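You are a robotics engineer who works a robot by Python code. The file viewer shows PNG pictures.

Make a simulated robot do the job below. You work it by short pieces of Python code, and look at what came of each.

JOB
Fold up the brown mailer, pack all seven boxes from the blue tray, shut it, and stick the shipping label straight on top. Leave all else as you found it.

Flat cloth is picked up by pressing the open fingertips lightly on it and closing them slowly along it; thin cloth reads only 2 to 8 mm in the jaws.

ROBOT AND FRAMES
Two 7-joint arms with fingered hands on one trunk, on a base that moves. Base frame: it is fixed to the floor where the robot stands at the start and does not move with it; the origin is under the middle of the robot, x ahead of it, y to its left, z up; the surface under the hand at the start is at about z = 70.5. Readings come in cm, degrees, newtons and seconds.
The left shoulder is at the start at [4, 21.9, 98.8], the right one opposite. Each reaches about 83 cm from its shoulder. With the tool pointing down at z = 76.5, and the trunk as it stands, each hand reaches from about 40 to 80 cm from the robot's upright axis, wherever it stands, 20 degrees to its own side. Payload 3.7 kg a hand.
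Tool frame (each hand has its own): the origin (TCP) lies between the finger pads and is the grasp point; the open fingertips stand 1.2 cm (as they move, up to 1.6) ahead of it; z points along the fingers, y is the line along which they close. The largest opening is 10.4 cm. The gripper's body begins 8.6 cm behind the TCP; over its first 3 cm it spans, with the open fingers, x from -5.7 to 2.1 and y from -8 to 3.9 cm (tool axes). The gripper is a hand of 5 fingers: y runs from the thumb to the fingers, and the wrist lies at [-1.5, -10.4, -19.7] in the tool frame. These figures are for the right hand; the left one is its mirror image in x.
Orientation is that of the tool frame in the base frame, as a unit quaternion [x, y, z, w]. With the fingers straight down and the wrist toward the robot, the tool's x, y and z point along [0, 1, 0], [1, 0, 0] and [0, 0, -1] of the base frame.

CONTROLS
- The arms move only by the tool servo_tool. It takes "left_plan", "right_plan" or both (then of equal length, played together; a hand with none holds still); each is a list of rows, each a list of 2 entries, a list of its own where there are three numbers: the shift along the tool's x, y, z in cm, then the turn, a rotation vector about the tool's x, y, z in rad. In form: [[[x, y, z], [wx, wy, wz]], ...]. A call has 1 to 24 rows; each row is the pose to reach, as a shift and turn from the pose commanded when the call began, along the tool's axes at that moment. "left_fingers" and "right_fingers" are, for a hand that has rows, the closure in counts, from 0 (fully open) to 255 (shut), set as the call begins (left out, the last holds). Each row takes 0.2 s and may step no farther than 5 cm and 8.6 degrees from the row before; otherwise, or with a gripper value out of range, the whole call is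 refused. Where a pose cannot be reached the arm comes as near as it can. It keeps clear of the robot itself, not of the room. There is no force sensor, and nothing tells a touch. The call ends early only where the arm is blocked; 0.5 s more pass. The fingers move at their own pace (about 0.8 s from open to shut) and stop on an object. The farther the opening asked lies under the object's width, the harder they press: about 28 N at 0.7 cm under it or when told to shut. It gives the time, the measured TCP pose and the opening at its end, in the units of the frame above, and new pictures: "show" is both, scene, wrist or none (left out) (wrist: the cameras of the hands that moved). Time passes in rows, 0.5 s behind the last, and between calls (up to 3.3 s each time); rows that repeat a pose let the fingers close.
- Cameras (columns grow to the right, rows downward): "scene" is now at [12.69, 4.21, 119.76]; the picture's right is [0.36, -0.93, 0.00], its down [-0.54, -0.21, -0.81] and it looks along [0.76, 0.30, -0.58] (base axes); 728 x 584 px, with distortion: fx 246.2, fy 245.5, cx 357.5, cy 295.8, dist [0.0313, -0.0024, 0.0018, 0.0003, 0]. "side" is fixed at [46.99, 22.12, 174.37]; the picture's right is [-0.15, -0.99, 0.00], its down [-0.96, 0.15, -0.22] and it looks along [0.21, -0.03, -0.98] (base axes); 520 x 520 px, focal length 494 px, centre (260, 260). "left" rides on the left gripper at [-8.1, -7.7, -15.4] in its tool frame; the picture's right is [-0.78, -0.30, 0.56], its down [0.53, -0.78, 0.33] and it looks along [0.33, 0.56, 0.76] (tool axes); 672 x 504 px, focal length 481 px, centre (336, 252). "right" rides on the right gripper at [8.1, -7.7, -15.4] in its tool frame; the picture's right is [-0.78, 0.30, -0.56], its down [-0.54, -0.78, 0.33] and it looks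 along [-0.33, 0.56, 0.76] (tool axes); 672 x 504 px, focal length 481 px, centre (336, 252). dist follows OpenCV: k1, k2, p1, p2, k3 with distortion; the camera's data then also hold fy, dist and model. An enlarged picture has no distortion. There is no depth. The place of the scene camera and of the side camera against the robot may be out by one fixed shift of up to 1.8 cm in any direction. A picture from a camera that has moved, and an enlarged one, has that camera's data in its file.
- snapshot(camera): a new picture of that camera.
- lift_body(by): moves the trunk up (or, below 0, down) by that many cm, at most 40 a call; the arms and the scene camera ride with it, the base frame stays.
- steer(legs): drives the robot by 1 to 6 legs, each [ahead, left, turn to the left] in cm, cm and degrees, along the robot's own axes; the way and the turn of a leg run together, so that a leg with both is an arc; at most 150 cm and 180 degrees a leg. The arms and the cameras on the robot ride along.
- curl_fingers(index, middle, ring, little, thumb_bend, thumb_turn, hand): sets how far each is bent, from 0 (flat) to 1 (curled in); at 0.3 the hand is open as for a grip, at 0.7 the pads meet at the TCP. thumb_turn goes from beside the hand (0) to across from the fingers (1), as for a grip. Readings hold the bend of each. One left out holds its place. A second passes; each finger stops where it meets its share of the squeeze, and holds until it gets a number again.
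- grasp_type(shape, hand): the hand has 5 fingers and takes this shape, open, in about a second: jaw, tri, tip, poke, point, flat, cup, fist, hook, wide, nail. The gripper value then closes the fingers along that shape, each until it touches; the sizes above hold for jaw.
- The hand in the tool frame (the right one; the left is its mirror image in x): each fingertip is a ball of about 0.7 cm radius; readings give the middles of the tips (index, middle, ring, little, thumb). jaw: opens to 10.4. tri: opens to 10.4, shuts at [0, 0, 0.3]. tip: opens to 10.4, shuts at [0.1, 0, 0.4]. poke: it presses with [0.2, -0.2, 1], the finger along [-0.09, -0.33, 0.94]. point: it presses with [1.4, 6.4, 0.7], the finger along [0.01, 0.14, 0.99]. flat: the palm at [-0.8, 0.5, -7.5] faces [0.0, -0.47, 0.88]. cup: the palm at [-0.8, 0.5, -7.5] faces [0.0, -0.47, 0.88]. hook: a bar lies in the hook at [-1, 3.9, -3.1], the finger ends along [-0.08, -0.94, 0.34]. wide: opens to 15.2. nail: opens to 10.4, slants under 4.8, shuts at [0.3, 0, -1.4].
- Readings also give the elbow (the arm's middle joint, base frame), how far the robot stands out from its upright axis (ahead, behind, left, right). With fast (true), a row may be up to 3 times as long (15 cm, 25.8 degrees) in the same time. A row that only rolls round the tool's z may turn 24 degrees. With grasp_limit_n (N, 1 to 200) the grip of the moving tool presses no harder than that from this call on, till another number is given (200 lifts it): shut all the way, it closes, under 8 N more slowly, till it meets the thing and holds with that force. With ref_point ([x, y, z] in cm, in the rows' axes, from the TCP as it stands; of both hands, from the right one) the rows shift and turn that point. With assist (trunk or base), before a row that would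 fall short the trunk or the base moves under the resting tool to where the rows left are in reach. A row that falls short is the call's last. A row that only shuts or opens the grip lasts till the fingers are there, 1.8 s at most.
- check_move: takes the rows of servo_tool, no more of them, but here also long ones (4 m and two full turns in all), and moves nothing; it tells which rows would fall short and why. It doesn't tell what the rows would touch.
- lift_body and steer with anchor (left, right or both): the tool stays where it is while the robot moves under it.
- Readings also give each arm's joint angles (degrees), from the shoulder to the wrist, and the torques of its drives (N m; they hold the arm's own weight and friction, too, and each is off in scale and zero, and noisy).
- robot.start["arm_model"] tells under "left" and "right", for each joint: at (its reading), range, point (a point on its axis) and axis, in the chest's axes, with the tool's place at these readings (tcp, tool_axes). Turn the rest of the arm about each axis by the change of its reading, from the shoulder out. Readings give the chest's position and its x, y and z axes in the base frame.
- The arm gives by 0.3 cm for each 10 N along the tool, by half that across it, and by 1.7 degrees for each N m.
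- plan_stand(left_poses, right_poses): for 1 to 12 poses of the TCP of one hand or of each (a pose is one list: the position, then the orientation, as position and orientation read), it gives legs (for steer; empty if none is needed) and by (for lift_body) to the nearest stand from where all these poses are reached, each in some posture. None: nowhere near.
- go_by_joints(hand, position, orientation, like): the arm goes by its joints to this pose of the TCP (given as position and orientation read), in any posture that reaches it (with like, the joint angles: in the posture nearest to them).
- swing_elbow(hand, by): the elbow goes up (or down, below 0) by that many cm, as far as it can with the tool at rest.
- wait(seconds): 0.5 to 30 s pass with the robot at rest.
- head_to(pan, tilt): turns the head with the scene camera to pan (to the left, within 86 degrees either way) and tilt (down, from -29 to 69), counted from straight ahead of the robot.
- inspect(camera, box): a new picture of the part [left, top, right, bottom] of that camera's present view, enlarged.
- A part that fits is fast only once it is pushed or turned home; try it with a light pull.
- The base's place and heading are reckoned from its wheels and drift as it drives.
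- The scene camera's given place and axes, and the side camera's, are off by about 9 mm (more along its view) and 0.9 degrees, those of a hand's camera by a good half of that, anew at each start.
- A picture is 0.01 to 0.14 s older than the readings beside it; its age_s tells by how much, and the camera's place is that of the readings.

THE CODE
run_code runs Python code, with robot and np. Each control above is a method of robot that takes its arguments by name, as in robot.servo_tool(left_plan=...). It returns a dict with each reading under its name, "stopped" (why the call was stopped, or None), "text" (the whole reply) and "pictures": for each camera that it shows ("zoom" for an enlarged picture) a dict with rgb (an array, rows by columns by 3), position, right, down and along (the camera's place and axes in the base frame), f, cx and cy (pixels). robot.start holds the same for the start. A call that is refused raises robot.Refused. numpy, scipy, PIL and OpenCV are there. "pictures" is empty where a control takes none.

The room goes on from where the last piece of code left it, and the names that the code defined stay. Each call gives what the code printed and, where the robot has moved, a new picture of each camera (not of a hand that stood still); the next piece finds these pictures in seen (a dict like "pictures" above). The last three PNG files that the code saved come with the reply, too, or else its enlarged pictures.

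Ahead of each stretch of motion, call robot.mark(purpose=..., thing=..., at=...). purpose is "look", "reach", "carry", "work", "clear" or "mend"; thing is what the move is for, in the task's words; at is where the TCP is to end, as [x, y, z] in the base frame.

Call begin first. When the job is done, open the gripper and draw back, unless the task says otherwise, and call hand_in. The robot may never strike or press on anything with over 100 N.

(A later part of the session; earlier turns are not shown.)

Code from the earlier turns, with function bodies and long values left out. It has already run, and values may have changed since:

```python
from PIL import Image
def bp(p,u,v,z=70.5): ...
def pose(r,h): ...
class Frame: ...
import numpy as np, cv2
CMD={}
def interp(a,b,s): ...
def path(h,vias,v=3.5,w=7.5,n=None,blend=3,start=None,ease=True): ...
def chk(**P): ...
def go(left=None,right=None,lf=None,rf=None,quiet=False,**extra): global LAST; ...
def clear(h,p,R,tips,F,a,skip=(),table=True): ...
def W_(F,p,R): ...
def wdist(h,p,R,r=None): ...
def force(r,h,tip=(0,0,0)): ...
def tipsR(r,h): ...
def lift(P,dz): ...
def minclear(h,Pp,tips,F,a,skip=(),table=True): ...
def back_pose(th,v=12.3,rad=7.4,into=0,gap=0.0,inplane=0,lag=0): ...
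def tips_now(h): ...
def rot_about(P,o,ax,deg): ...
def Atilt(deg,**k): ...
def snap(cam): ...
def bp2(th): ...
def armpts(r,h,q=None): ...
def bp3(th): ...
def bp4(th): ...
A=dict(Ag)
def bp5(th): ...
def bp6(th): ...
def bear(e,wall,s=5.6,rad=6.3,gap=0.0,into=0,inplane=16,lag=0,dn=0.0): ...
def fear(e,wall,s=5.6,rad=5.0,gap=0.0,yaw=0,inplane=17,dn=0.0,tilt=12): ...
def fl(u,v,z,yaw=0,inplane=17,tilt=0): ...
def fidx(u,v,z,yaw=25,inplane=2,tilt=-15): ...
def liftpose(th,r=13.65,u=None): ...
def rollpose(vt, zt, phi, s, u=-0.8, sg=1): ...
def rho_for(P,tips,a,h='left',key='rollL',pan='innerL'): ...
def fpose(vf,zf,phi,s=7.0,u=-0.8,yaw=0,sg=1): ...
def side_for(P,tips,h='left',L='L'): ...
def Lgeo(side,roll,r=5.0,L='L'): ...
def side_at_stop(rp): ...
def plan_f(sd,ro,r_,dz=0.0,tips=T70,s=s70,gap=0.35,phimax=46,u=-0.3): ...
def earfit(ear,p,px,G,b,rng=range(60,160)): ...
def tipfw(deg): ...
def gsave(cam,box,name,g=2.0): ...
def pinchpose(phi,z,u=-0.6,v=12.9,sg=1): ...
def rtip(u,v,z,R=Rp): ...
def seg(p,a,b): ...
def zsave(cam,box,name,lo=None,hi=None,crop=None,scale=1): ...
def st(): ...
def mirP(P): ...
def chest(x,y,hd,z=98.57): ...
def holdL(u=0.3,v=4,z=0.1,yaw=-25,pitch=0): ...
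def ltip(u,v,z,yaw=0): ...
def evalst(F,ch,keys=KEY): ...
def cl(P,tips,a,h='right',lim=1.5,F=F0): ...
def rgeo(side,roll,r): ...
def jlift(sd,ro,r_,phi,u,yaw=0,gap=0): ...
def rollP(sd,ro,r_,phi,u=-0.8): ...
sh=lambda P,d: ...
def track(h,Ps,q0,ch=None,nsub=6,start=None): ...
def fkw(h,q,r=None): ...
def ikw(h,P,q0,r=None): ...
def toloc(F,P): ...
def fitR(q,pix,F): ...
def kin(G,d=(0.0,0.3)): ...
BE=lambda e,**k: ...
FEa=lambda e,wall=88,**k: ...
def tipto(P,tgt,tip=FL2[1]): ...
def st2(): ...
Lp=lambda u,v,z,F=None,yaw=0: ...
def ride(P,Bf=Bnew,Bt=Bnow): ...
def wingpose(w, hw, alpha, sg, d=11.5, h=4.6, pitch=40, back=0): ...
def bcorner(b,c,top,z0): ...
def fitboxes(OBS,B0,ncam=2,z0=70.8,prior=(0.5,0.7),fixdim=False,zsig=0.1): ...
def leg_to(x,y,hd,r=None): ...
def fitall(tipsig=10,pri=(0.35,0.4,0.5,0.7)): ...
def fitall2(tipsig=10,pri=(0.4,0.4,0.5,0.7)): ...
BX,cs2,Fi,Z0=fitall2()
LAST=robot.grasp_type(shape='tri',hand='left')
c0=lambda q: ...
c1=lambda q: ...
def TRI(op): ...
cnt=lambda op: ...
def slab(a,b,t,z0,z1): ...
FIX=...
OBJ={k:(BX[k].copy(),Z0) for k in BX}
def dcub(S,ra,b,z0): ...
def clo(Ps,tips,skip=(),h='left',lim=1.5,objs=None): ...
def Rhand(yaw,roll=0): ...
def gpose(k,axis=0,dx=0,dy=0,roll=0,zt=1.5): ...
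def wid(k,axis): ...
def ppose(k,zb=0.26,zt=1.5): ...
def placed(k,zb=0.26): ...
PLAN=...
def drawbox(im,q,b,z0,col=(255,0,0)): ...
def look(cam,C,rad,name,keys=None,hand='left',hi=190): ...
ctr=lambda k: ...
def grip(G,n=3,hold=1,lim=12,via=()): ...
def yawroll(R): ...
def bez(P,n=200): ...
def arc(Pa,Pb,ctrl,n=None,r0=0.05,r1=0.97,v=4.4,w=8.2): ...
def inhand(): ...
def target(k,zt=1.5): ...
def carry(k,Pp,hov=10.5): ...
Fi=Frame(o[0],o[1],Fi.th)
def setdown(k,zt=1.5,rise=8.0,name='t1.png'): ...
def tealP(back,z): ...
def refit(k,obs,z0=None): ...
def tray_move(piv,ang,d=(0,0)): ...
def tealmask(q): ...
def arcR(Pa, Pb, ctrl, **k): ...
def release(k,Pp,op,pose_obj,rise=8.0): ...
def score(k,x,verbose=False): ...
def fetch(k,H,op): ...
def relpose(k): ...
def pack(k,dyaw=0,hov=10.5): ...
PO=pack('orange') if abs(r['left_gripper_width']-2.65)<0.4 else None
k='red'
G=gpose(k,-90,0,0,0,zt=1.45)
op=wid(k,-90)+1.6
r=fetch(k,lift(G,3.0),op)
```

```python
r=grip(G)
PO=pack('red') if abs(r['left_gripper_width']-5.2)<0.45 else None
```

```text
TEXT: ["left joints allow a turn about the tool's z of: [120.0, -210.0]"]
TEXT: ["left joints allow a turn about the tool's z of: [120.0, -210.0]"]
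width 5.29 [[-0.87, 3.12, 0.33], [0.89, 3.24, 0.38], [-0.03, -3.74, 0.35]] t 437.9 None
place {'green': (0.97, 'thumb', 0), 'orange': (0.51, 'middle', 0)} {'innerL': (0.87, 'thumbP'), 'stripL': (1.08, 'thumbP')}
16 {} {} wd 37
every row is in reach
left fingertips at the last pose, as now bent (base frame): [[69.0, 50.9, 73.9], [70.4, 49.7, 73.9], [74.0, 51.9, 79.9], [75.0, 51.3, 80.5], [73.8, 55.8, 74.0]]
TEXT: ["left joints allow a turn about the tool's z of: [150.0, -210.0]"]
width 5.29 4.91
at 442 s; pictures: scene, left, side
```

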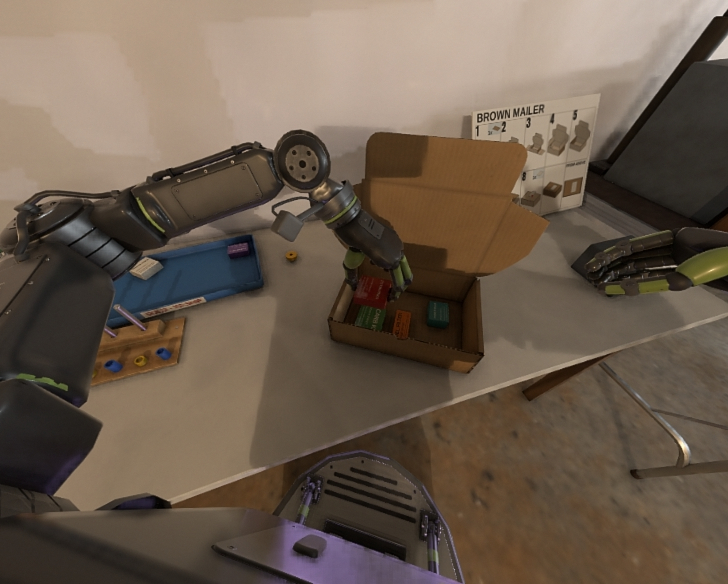

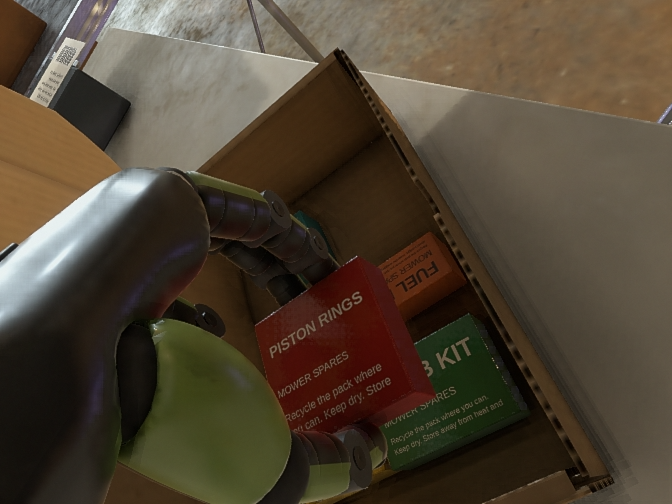

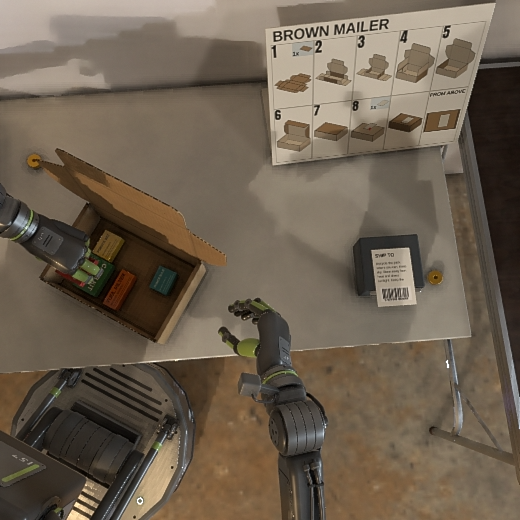

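```python
print(LAST['left_fingertips'])
release('red',PO[0],wid('red',-90)+0.55+2*abs(inhand()),placed('red',0.26+BX['green'][5]),rise=6.5)
qG=look('left',ctr('red'),8,'t2.png',keys=['green','orange','red'])
k='white'; xw=[0,-1.35,-0.75,1.9,1.92,0,4.5]; G=score(k,xw,True); op=BX[k][3]+xw[3]
r=fetch(k,lift(G,2.6),op)
qL=look('left',ctr(k)+[0,0,1],5.5,'t1.png',keys=['white'])
im=np.array(Image.open('t1.png')); drawbox(im,qL,*FIX['farrim'],col=(255,255,0)); Image.fromarray(im).save('t1.png')
```

```text
[[-0.87, 3.12, 0.33], [0.88, 3.08, 0.38], [2.48, -0.37, -6.58], [3.66, -0.63, -7.07], [0.01, -3.3, 0.28]]
TEXT: ["left joints allow a turn about the tool's z of: [160.0, -170.0]"]
down err [ 0.01  0.07 -0.18] F [-2.1  0.  -2.2]
TEXT: ["left joints allow a turn about the tool's z of: [150.0, -180.0]"]
{'others': 0.27, 'own': 0.21, 'floor': 0.67, 'ends': 0.25, 'top': 0.25} {'farrim': (0.27, 'index', 0)} [[3.14, 0.4, 1.88], [3.14, 2.25, 1.83], [-4.59, 1.35, 1.37]]
25 {} {} wd 32
every row is in reach
left fingertips at the last pose, as now bent (base frame): [[109.6, 101.4, 75.3], [108.3, 102.7, 75.3], [103.6, 100.2, 80.8], [102.7, 100.9, 81.5], [103.4, 96.5, 74.7]]
TEXT: ["left joints allow a turn about the tool's z of: [190.0, -150.0]"]
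TEXT: ["left joints allow a turn about the tool's z of: [130.0, -80.0]"]
at 452 s; pictures: scene, left, side, t2.png, t1.png
```

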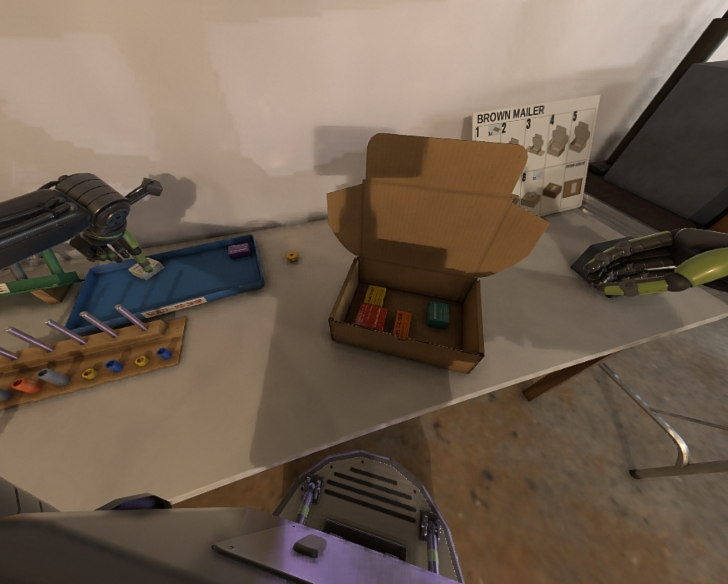

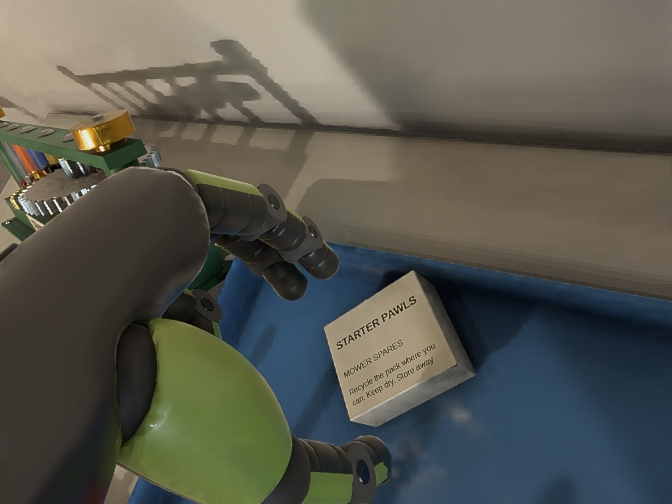

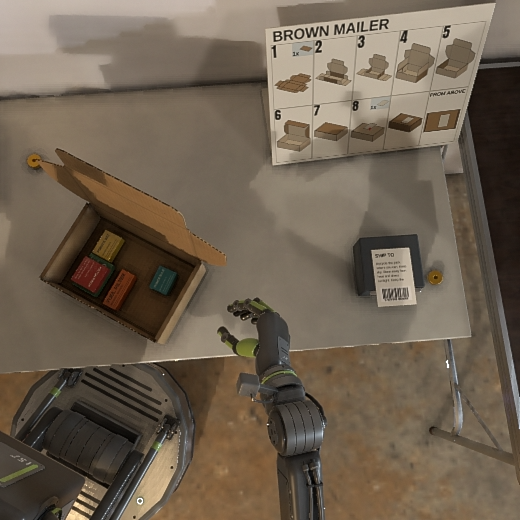

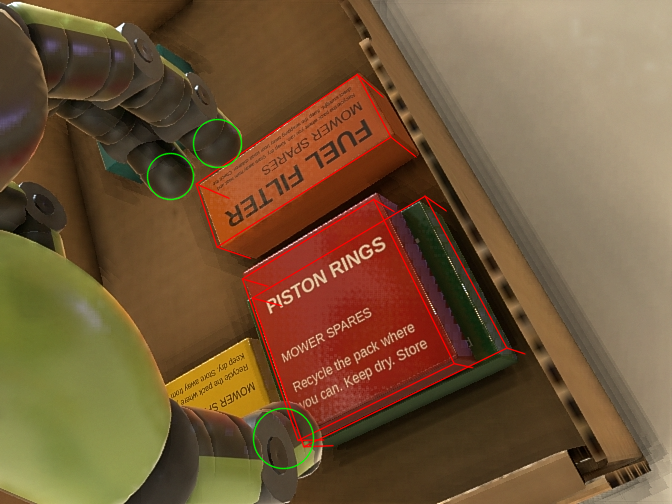

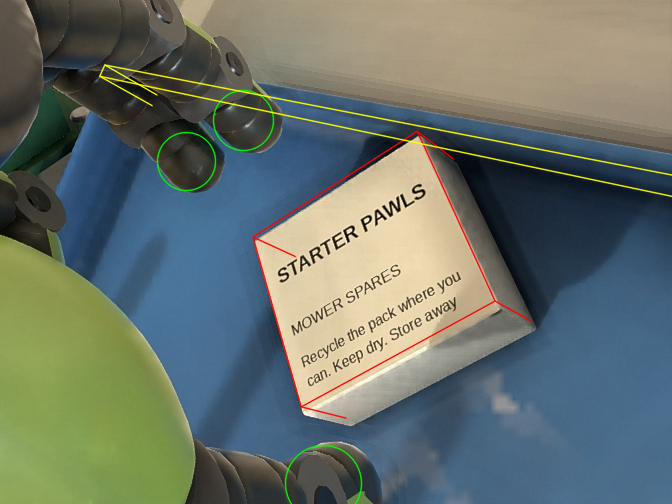

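```python
FIX['farrim'][0][0]+=0.35
xw=[0,-1.15,-0.65,1.9,1.7,0,4.5]; G=score(k,xw,True)
r=grip(G)
PLAN['white'].update(at=(-3.6,-6.35))
PO=pack('white') if abs(r['left_gripper_width']-4.15)<0.45 else None
```

```text
{'others': 0.37, 'own': 0.31, 'floor': 0.45, 'ends': 0.45, 'top': 0.47} {'farrim': (0.37, 'index', 0)} [[3.24, 0.2, 1.66], [3.24, 2.05, 1.61], [-4.49, 1.15, 1.15]]
TEXT: ["left joints allow a turn about the tool's z of: [130.0, -80.0]"]
TEXT: ["left joints allow a turn about the tool's z of: [130.0, -80.0]"]
width 3.91 [[-0.93, 2.58, 0.34], [0.78, 2.6, 0.33], [0.03, -2.84, 0.25]] t 455.1 None
place {'teal': (1.11, 'middle', 0), 'orange': (0.33, 'thumb', 0)} {'innerR': (0.48, 'middleP'), 'base': (0.59, 'thumb'), 'stripR': (1.03, 'middleP')}
23 {} {} wd 29
every row is in reach
left fingertips at the last pose, as now bent (base frame): [[62.2, 40.7, 72.2], [63.6, 39.6, 72.2], [67.2, 41.6, 78.3], [68.2, 41.1, 78.9], [66.2, 44.5, 71.9]]
TEXT: ["left joints allow a turn about the tool's z of: [150.0, -200.0]"]
width 3.91 3.91
at 461 s; pictures: scene, left, side
```

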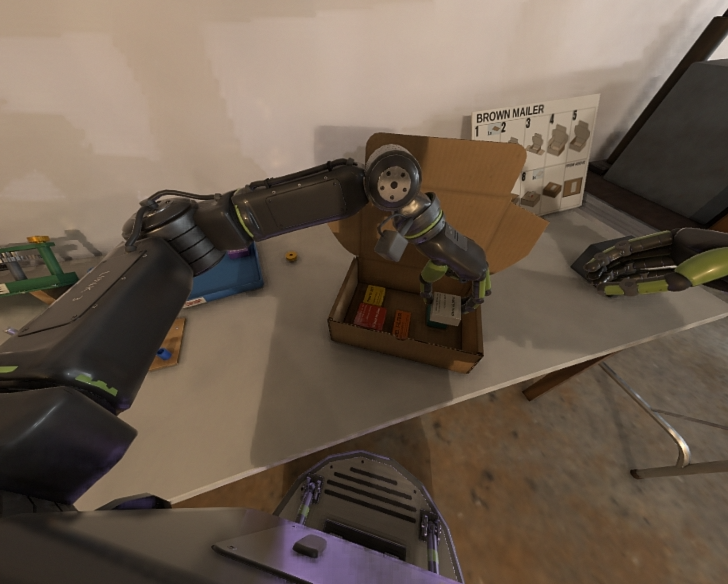

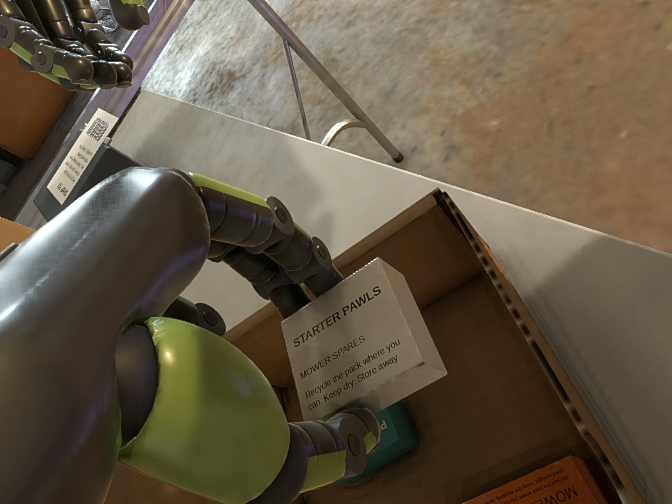

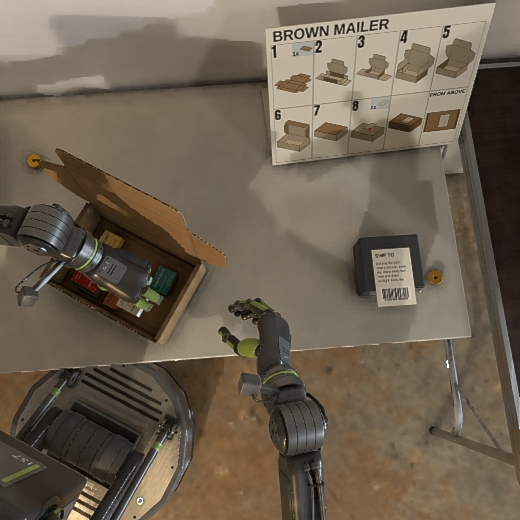

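```python
release('white',*PO,placed('white'))
qG=look('left',ctr('white'),8,'t2.png',keys=['white','orange','teal'])
k='purple'; xp=[0,1.0,-0.7,1.9,1.65,10,4]; G=score(k,xp,True); op=BX[k][3]+xp[3]
r=fetch(k,lift(G,2.8),op)
qL=look('left',ctr(k)+[0,0,1],5.5,'t1.png',keys=['purple'])
im=np.array(Image.open('t1.png')); drawbox(im,qL,*FIX['farrim'],col=(255,255,0)); drawbox(im,qL,*FIX['rightrim'],col=(255,255,0)); Image.fromarray(im).save('t1.png')
```

```text
TEXT: ["left joints allow a turn about the tool's z of: [150.0, -180.0]"]
down err [ 0.16  0.05 -0.23] F [-2.1 -0.7 -4.7]
TEXT: ["left joints allow a turn about the tool's z of: [150.0, -180.0]"]
{'others': 0.45, 'own': 0.26, 'floor': 0.47, 'ends': 0.63, 'top': 0.28} {'farrim': (0.45, 'middle', 0), 'rightrim': (1.21, 'index', 0), 'wall': (4.77, 'middleP', 0)} [[2.74, -1.87, 1.38], [2.73, -0.04, 1.65], [-4.09, -0.96, 1.17]]
19 {} {} wd 31
every row is in reach
left fingertips at the last pose, as now bent (base frame): [[109.3, 74.9, 74.9], [109.3, 76.7, 75.2], [105.0, 77.4, 81.1], [104.9, 78.5, 81.9], [102.5, 76.2, 74.7]]
TEXT: ["left joints allow a turn about the tool's z of: [110.0, -100.0]"]
at 469 s; pictures: scene, left, side, t2.png, t1.png
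```

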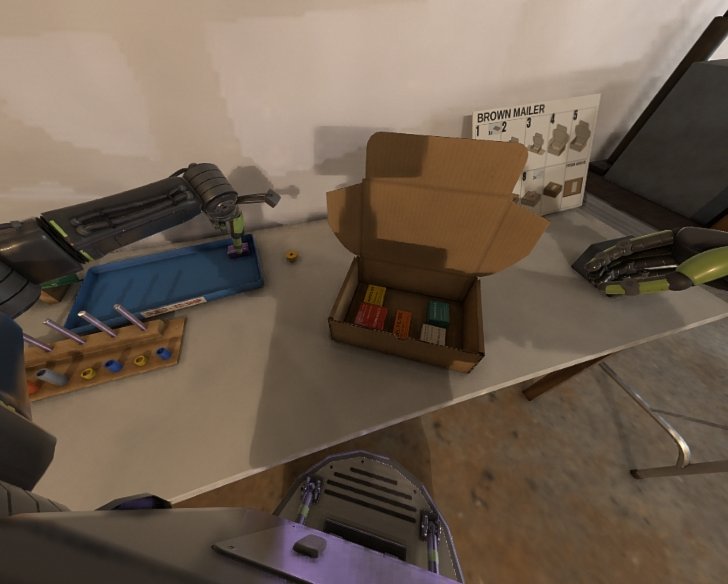

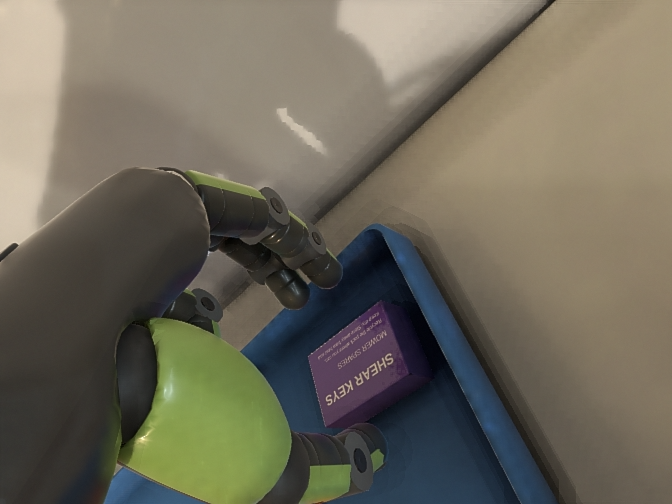

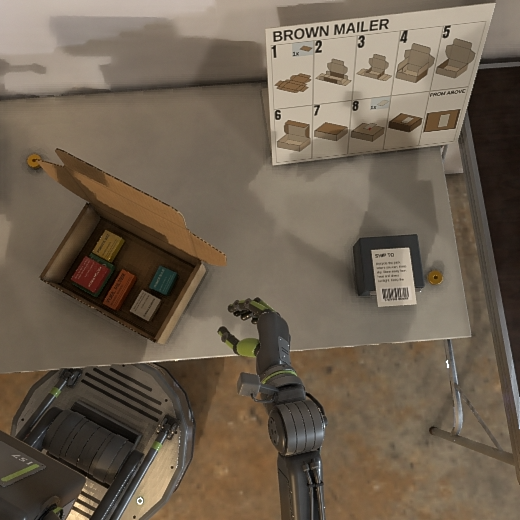

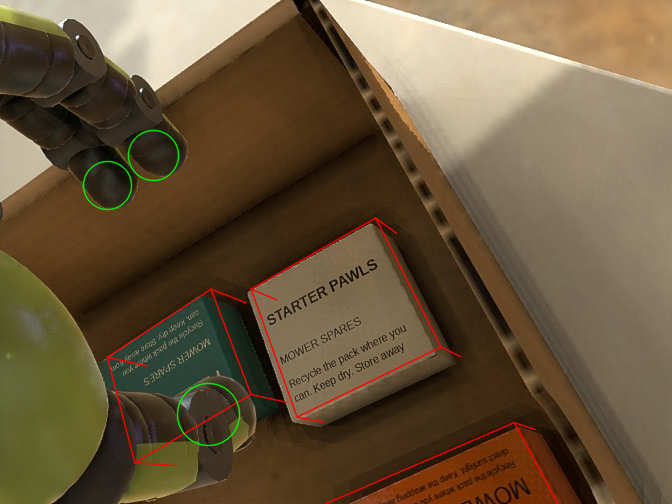

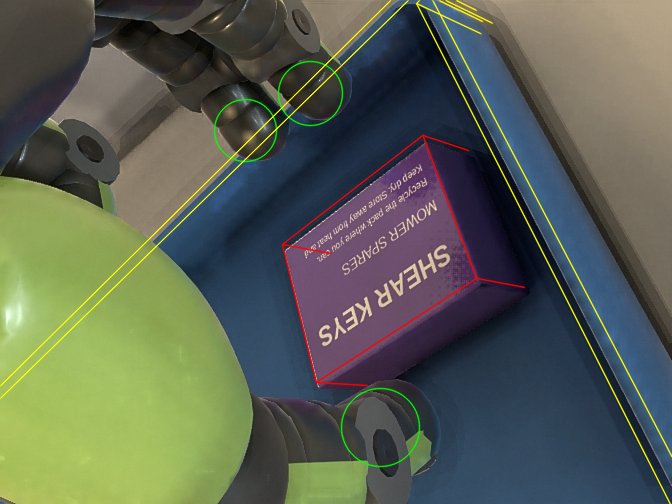

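```python
OBJ[k][0][0]-=0.08; xp=[0,1.0,-0.75,1.9,1.65,10,4]; G=score(k,xp,True)
r=grip(G)
PLAN['purple'].update(at=(4.1,0.4))
PO=pack('purple') if abs(r['left_gripper_width']-3.2)<0.45 else None
```

```text
{'others': 0.56, 'own': 0.21, 'floor': 0.47, 'ends': 0.63, 'top': 0.28} {'farrim': (0.56, 'middle', 0), 'rightrim': (1.21, 'index', 0), 'wall': (4.9, 'middleP', 0)} [[2.69, -1.87, 1.38], [2.68, -0.04, 1.65], [-4.14, -0.96, 1.17]]
TEXT: ["left joints allow a turn about the tool's z of: [110.0, -100.0]"]
TEXT: ["left joints allow a turn about the tool's z of: [110.0, -100.0]"]
width 3.01 [[-0.83, 2.02, 0.44], [0.86, 2.18, 0.33], [0.01, -2.38, 0.32]] t 471.9 None
place {'teal': (0.72, 'middle', 0), 'yellow': (0.67, 'thumb', 0), 'orange': (0.92, 'index', 0)} {'base': (0.6, 'thumb')}
17 {} {} wd 33
every row is in reach
left fingertips at the last pose, as now bent (base frame): [[71.0, 43.0, 71.9], [72.5, 42.0, 72.2], [74.8, 44.3, 78.6], [75.7, 43.8, 79.3], [74.4, 46.1, 71.9]]
TEXT: ["left joints allow a turn about the tool's z of: [150.0, -180.0]"]
width 3.01 0.0
at 476 s; pictures: scene, left, side
```

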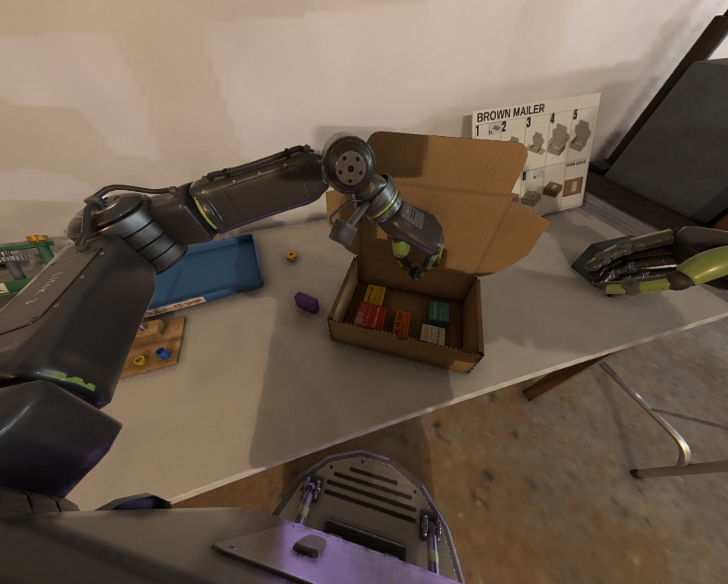

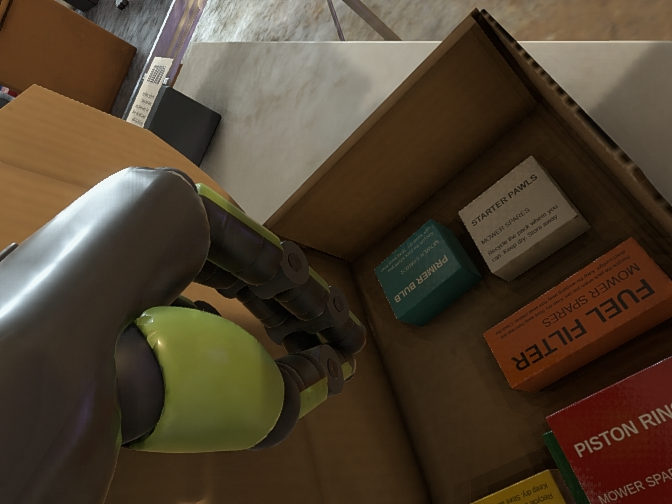

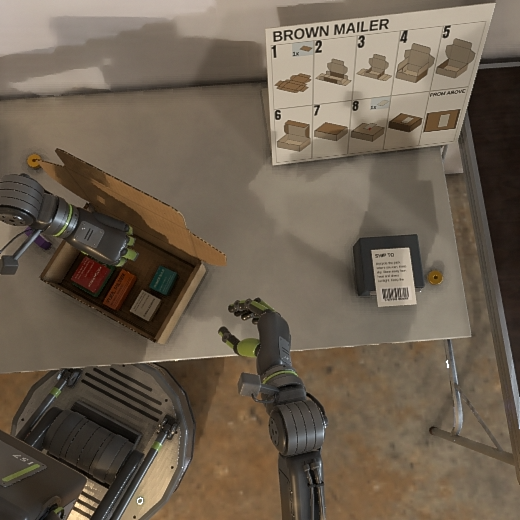

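```python
qS=zsave('scene',[270,240,345,325],'t1.png',0,170)
qD=zsave('side',[5,205,85,285],'t2.png',0,170)
qN=zsave('side',[5,130,65,190],'t3.png',0,200)
print(bp(qN,255,265,71.5))
```

```text
[100.04  63.89  71.5 ]
at 476 s; pictures: t1.png, t2.png, t3.png
```

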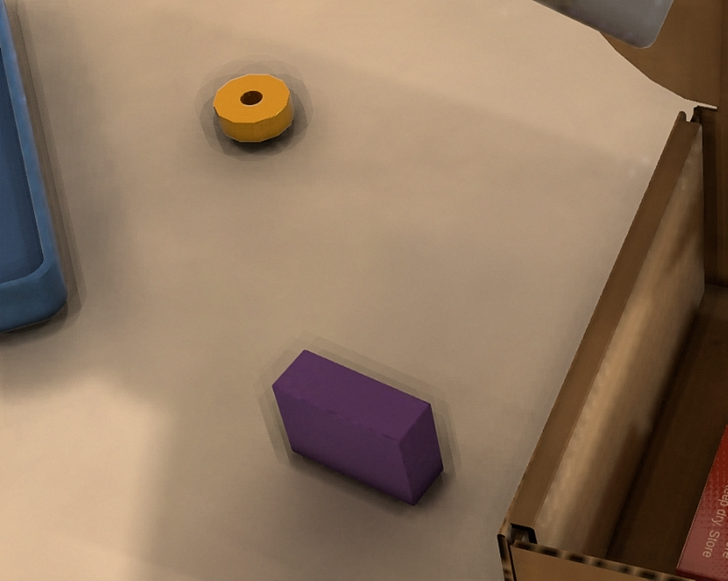

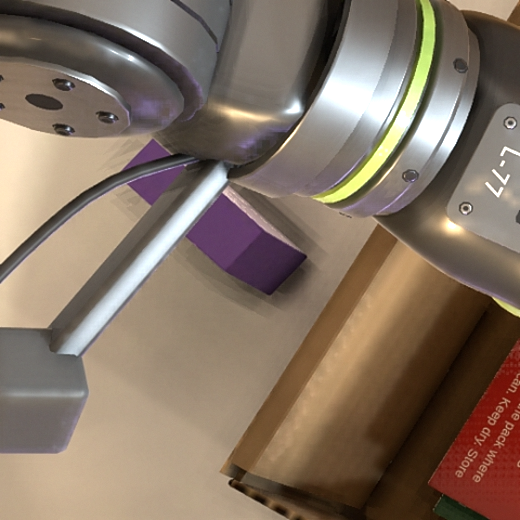

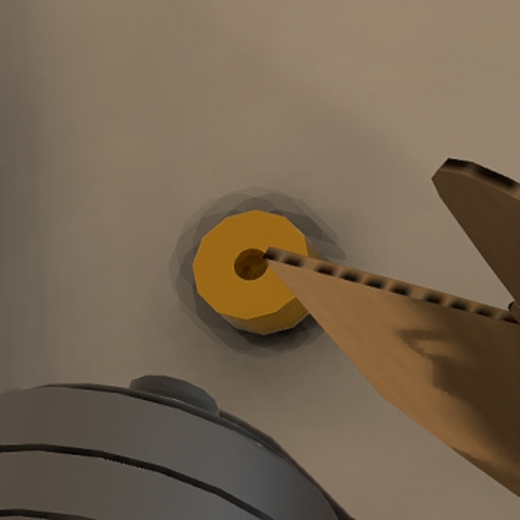

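```python
c=bp(qS,352,395,74.04); BX['purple']=np.array([c[0],c[1],-50,1.68,5.0,3.54]); OBJ['purple']=(BX['purple'].copy(),70.5)
refit('purple',[(qS,dict(FL=(305,350),FR=(431,403),NR=(399,441),NL=(273,386)),dict(NL=(293,451),NR=(414,505),FR=(443,469)))])
k='purple'; print(Fi.l(ctr(k)).round(1))
PLAN[k].update(at=(4.1,0.5),axis=0)
G=gpose(k,0,0.6,0,10,zt=2.45); op=4.0; H=lift(G,3.8)
Pl=path('left',[(CMD['left'][0]+Fi.R@[-3,4,2.5],interp(CMD['left'],G,0.2)[1]),(G[0]+Fi.R@[0,-3,11],interp(CMD['left'],G,0.8)[1]),H],v=3.3,blend=3)
print(len(Pl),clo(Pl+[G],TRI(op),(k,)),{a:v for a,v in minclear('left',Pl+[G],TRI(op),Fi,A).items() if v[0]<2.5},round(min(wdist('left',*P) for P in Pl+[G])))
res=chk(left=Pl+[G])
if 'every row' in res['text']:
    robot.mark(purpose='mend',thing='purple box that slipped onto the table',at=list(np.round(G[0],1)))
    r=go(left=Pl,lf=cnt(op),grasp_limit_n=200,quiet=True)
    qL=look('left',ctr(k),6,'t1.png',keys=['purple'])
```

```text
purple [ 81.25  64.06 -49.33] moved [0.07 0.02 0.67] res 0.07
[-2.1 21.1  3.5]
12 {} {'table': (1.24, 'index', 12)} 28
every row is in reach
left fingertips at the last pose, as now bent (base frame): [[80.6, 62.9, 72.3], [81.8, 64.0, 72.7], [81.5, 65.1, 79.5], [82.2, 65.8, 80.2], [80.7, 63.9, 72.7]]
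TEXT: ["left joints allow a turn about the tool's z of: [230.0, -100.0]"]
at 479 s; pictures: scene, left, side, t1.png
```

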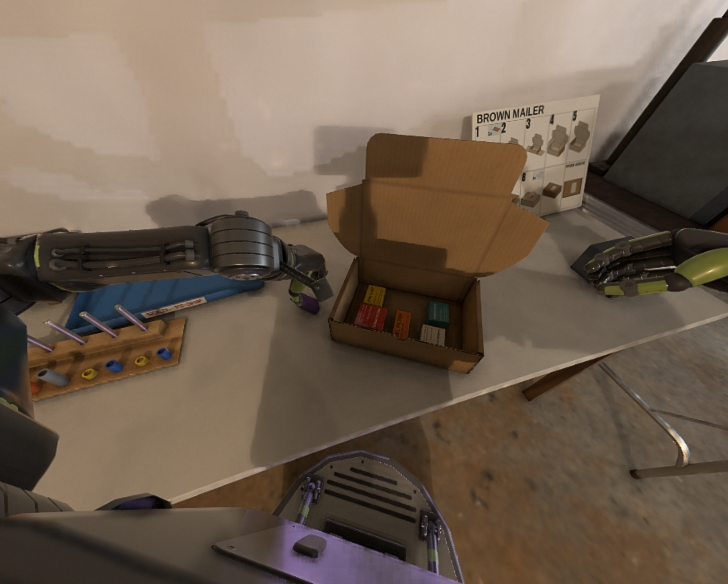

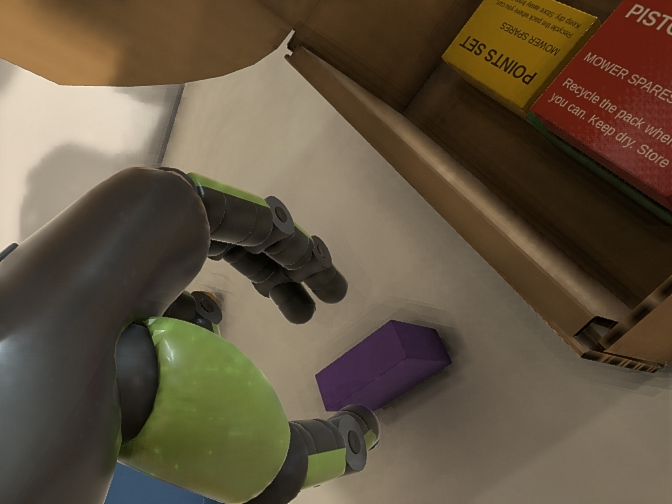

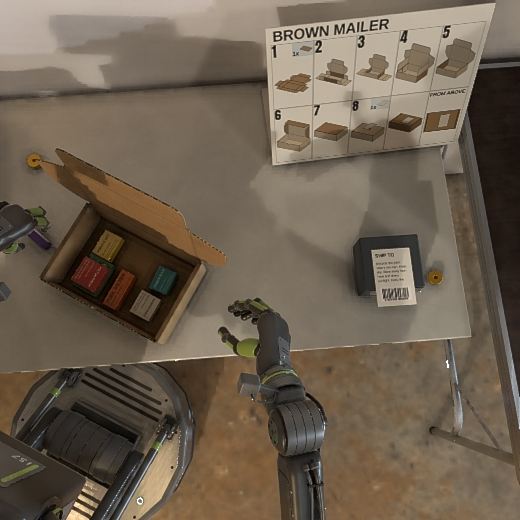

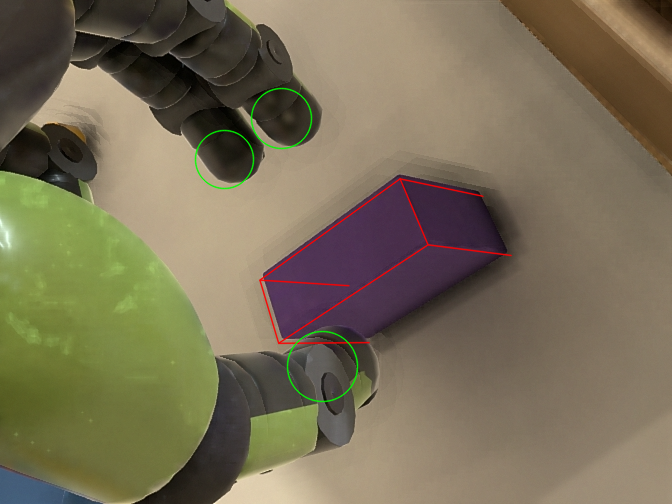

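```python
import inspect as _i, dis
print(k, G, OBJ['purple'], PLAN['purple'])
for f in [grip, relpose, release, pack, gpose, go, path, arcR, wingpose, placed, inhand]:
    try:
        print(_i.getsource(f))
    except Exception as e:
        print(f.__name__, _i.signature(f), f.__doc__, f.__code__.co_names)
print(CMD)
print(A)
```

```text
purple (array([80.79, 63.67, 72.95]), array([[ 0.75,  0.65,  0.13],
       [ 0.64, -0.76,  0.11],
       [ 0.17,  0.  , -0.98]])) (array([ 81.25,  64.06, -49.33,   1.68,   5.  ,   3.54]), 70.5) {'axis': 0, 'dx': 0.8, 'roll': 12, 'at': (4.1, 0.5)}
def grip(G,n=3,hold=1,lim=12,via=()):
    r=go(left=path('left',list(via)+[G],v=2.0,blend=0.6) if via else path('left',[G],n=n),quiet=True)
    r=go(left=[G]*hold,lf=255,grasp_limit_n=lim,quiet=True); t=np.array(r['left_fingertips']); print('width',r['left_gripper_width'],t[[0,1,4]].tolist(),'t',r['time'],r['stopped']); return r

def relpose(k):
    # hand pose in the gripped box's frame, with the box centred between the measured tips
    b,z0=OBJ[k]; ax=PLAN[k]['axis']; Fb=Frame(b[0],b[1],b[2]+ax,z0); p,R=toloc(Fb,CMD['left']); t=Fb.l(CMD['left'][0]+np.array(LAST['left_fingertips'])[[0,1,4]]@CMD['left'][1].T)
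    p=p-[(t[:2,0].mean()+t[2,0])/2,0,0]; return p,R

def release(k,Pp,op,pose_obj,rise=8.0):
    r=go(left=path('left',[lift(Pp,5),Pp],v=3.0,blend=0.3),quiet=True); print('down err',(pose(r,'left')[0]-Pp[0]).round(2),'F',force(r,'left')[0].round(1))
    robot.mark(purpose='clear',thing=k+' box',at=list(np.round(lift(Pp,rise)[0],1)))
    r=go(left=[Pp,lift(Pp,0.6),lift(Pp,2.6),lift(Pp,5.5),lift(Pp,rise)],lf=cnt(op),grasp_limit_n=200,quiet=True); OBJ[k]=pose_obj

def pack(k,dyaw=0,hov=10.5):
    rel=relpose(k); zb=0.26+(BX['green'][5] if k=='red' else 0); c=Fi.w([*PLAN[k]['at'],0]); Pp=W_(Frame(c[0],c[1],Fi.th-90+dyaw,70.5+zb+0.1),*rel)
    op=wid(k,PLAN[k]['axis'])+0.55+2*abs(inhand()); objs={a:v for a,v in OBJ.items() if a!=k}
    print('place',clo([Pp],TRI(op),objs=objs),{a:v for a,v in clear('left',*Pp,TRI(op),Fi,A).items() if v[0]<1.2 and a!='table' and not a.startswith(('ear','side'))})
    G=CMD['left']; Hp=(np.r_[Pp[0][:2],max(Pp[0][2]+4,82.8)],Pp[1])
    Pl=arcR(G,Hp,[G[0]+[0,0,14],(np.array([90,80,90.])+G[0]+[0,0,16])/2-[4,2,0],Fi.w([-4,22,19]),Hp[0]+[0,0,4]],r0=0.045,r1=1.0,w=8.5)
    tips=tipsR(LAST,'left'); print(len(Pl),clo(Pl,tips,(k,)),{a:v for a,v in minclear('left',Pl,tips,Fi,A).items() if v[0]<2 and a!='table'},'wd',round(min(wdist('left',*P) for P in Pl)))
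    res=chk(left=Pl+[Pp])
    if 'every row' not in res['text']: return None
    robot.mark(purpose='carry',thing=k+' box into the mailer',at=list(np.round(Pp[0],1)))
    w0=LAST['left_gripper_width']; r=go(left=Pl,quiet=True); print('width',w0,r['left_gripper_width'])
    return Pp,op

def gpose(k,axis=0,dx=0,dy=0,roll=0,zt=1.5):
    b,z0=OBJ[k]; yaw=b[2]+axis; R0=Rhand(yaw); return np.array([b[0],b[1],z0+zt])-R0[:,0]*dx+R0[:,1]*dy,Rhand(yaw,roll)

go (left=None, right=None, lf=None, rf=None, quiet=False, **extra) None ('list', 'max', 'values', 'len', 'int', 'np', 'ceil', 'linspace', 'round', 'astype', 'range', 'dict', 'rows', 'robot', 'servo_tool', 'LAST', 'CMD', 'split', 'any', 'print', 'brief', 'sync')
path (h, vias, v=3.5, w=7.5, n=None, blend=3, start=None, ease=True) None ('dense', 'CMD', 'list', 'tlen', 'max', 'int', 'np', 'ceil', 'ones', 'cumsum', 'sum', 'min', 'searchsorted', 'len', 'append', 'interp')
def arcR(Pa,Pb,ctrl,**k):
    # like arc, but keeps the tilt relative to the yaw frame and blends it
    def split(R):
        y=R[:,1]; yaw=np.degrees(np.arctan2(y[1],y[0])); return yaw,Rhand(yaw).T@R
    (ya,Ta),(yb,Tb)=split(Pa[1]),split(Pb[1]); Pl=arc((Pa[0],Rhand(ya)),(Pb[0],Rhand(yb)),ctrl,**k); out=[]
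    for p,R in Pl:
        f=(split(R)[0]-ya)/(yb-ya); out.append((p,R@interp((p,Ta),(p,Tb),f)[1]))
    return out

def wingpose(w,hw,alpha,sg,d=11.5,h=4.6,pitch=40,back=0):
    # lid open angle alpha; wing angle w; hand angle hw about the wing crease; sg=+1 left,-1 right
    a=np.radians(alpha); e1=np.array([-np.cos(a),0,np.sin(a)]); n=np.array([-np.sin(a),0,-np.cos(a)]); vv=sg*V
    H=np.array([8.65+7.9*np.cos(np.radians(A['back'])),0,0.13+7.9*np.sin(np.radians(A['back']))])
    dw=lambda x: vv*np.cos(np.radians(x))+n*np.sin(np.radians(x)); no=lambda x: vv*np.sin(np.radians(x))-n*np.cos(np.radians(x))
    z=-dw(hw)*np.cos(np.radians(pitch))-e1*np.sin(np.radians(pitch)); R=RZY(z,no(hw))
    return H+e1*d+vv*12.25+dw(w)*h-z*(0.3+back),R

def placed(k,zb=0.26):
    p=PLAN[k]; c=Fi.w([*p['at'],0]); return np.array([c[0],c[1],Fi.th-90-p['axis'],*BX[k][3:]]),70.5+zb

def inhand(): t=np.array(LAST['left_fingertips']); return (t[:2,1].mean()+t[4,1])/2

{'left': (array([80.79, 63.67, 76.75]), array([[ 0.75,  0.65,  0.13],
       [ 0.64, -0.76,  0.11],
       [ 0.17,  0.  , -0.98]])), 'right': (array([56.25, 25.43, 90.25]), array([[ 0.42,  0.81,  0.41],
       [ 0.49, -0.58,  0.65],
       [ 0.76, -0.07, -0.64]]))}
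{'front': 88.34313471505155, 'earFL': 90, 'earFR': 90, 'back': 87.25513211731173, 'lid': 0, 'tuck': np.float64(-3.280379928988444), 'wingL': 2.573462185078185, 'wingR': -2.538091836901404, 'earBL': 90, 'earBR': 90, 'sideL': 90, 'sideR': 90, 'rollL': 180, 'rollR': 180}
at 479 s; pictures: none, as the robot has not moved
```

```python
robot.mark(purpose='mend',thing='purple box (pick it up from the table)',at=list(np.round(G[0],1)))
r=grip(G)
print(inhand(), r['left_gripper_width'])
look('left',np.array([81.25,64.06,72.5]),6,'l1',['purple'])
```

```text
TEXT: ["left joints allow a turn about the tool's z of: [230.0, -100.0]"]
TEXT: ["left joints allow a turn about the tool's z of: [230.0, -100.0]"]
width 1.32 [[-0.83, 1.26, 0.41], [0.93, 1.27, 0.36], [-0.02, -1.55, 0.26]] t 481.8 None
-0.14249999999999996 1.32
Traceback (most recent call last):
  File "code271", line 4, in <module>
    look('left',np.array([81.25,64.06,72.5]),6,'l1',['purple'])
    ~~~~^^^^^^^^^^^^^^^^^^^^^^^^^^^^^^^^^^^^^^^^^^^^^^^^^^^^^^^
  File "code241", line 13, in look
    Image.fromarray(im).save(name); return q
    ~~~~~~~~~~~~~~~~~~~~~~~~^^^^^^
ValueError: unknown file extension:
at 482 s; pictures: scene, left, side, 852_zoom.png
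```

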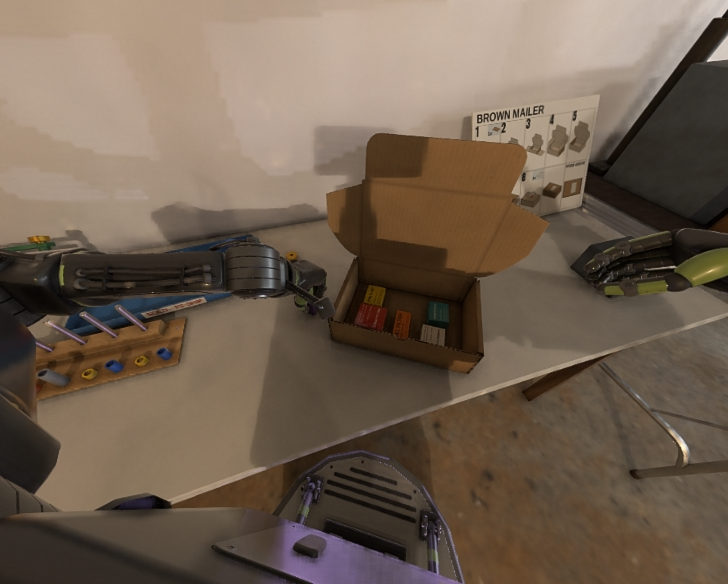

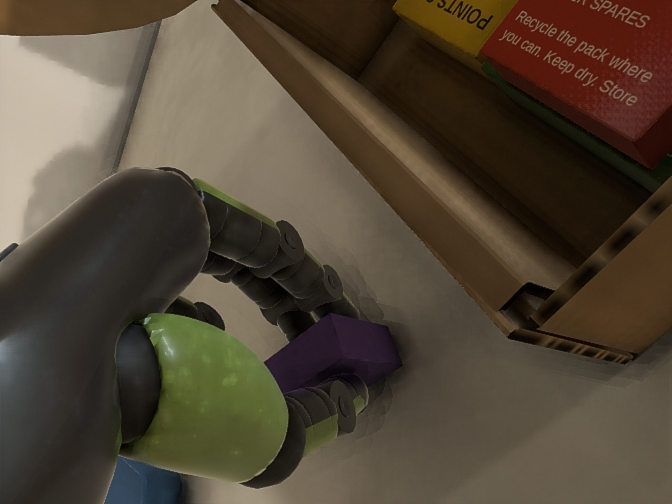

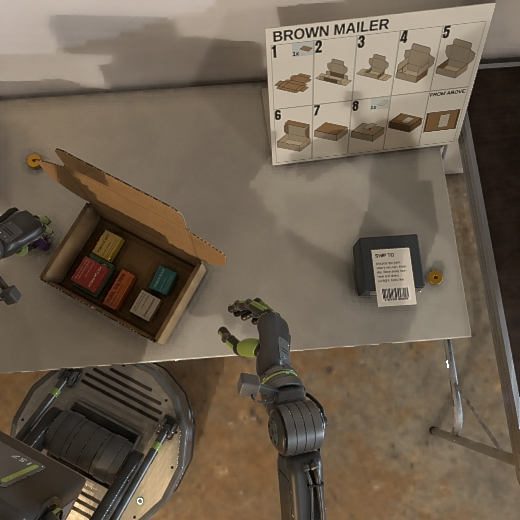

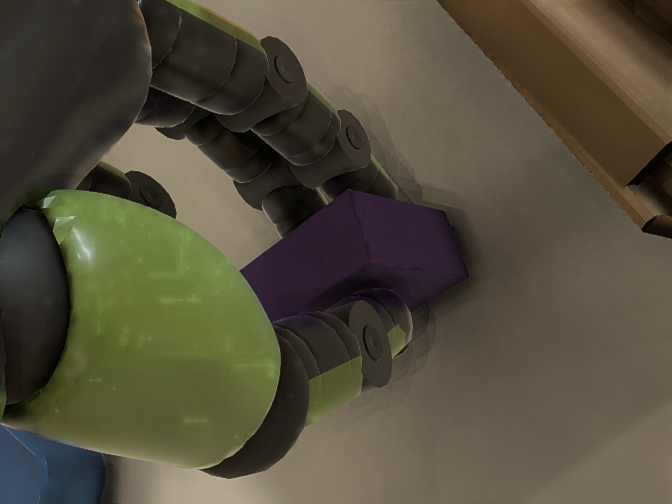

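```python
rel=relpose(k); print(rel)
c=Fi.w([4.1,0.5,0]); Pp=W_(Frame(c[0],c[1],Fi.th-90,70.5+0.36),*rel)
print(toloc(Fi,Pp), toloc(Fi,CMD['left']))
op=2.4; objs={a:v for a,v in OBJ.items() if a!=k}
print('place',clo([Pp],TRI(op),objs=objs),{a:v for a,v in clear('left',*Pp,TRI(op),Fi,A).items() if v[0]<2.5 and a!='table' and not a.startswith(('ear','side'))})
G0=CMD['left']; Hp=(np.r_[Pp[0][:2],81.5],Pp[1])
tips=tipsR(LAST,'left')
for ctrl in ([G0[0]+[0,0,13],Fi.w([-5,19,19]),Hp[0]+[0,0,6]],[G0[0]+[0,0,14],Fi.w([-3,16,17]),Hp[0]+[0,0,4]]):
    Pl=arcR(G0,Hp,ctrl,r0=0.1,r1=1.0,w=8.0)
    print(len(Pl),clo(Pl,tips,(k,)),{a:v for a,v in minclear('left',Pl,tips,Fi,A).items() if v[0]<3 and a!='table'},'wd',round(min(wdist('left',*P) for P in Pl)))
    print(np.array([Fi.l(P[0]) for P in Pl]).round(1))
```

```text
(array([ 0.14, -0.6 ,  2.45]), array([[ 0.  ,  1.  , -0.  ],
       [ 0.98,  0.  ,  0.17],
       [ 0.17,  0.  , -0.98]]))
(array([3.5 , 0.36, 2.81]), array([[ 0.98, -0.  ,  0.17],
       [-0.  , -1.  , -0.  ],
       [ 0.17,  0.  , -0.98]])) (array([-2.2 , 20.56,  2.45]), array([[ 0.21,  0.98,  0.04],
       [ 0.96, -0.22,  0.17],
       [ 0.17,  0.  , -0.98]]))
place {'teal': (1.42, 'middleM', 0), 'orange': (0.84, 'index', 0)} {'lid': (1.29, 'palm'), 'base': (1.34, 'index'), 'back': (1.41, 'littleP'), 'wingL': (2.36, 'wrist')}
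13 {} {'lid': (1.68, 'palm', 12)} wd 28
[[-2.2 20.6  3.8]
 [-2.3 20.5  6.1]
 [-2.4 20.2  9. ]
 [-2.5 19.4 11.7]
 [-2.4 17.8 14.1]
 [-1.9 15.4 15.6]
 [-1.2 12.6 16.2]
 [-0.3  9.9 16.3]
 [ 0.7  7.2 15.9]
 [ 1.7  4.6 15.1]
 [ 2.7  2.2 13.9]
 [ 3.4  0.7 12.2]
 [ 3.5  0.4 11. ]]
13 {} {'lid': (1.68, 'palm', 12)} wd 28
[[-2.2 20.5  3.7]
 [-2.2 20.4  5.9]
 [-2.2 20.   8.5]
 [-2.2 19.1 11.1]
 [-1.9 17.5 13.2]
 [-1.4 15.2 14.5]
 [-0.7 12.6 15.1]
 [ 0.  10.  15.1]
 [ 0.9  7.4 14.8]
 [ 1.8  4.9 14.2]
 [ 2.7  2.5 13.3]
 [ 3.3  0.8 12.1]
 [ 3.5  0.4 11. ]]
at 482 s; pictures: none, as the robot has not moved
```

```python
res=chk(left=Pl+[Pp]); print(res['text'][:200])
if 'every row' in res['text']:
    robot.mark(purpose='carry',thing='purple box into the mailer',at=list(np.round(Pp[0],1)))
    r=go(left=Pl,quiet=True); print(r['left_gripper_width'],r['stopped'],inhand())
```

```text
every row is in reach
left fingertips at the last pose, as now bent (base frame): [[72.0, 43.5, 72.6], [73.3, 42.5, 72.9], [74.8, 43.8, 79.8], [75.6, 43.2, 80.5], [74.3, 45.3, 72.9]]
every row is in reach
left fingertips at the last pose, as now bent (base frame): [[72.0, 43.5, 72.6], [73.3, 42.5, 72.9], [74.8, 43.8, 79.8], [75.6, 43.2, 80.5], [74.3, 45.3, 72.9]]
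TEXT: ["left joints allow a turn about the tool's z of: [150.0, -180.0]"]
1.24 None -0.14249999999999996
at 486 s; pictures: scene, left, side
```

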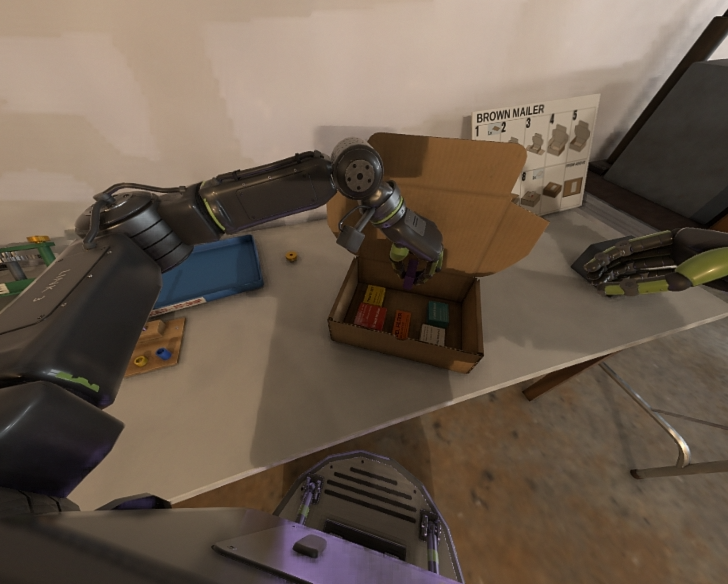

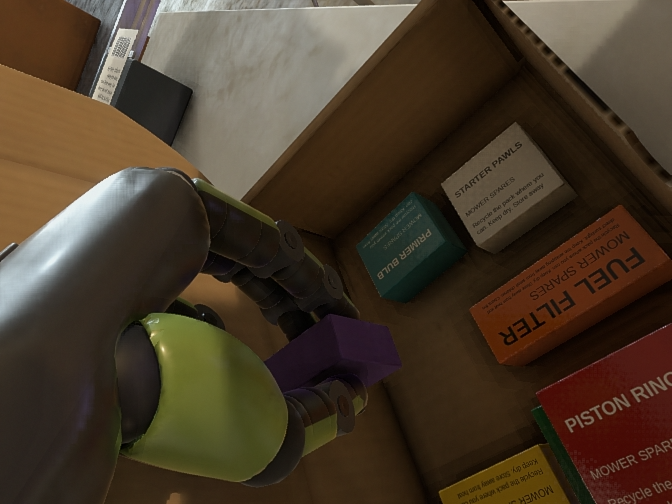

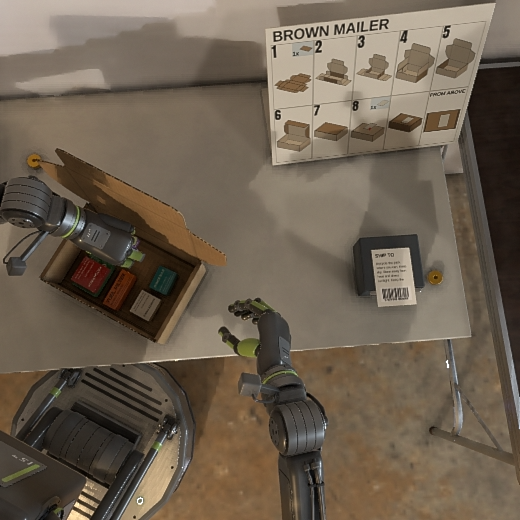

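```python
r=go(left=path('left',[lift(Pp,4),Pp],v=3.0,blend=0.3),quiet=True); print('down err',(pose(r,'left')[0]-Pp[0]).round(2),'F',force(r,'left')[0].round(1))
robot.mark(purpose='clear',thing='purple box',at=list(np.round(lift(Pp,7)[0],1)))
r=go(left=[Pp,lift(Pp,0.5),lift(Pp,2.3),lift(Pp,5),lift(Pp,7)],lf=cnt(2.6),grasp_limit_n=200,quiet=True); OBJ['purple']=placed('purple')
print(r['left_gripper_width'],r['stopped'])
```

```text
TEXT: ["left joints allow a turn about the tool's z of: [150.0, -180.0]"]
down err [ 0.14  0.06 -0.15] F [-1.6 -0.9 -3.9]
TEXT: ["left joints allow a turn about the tool's z of: [150.0, -180.0]"]
2.59 None
at 489 s; pictures: scene, left, side
```

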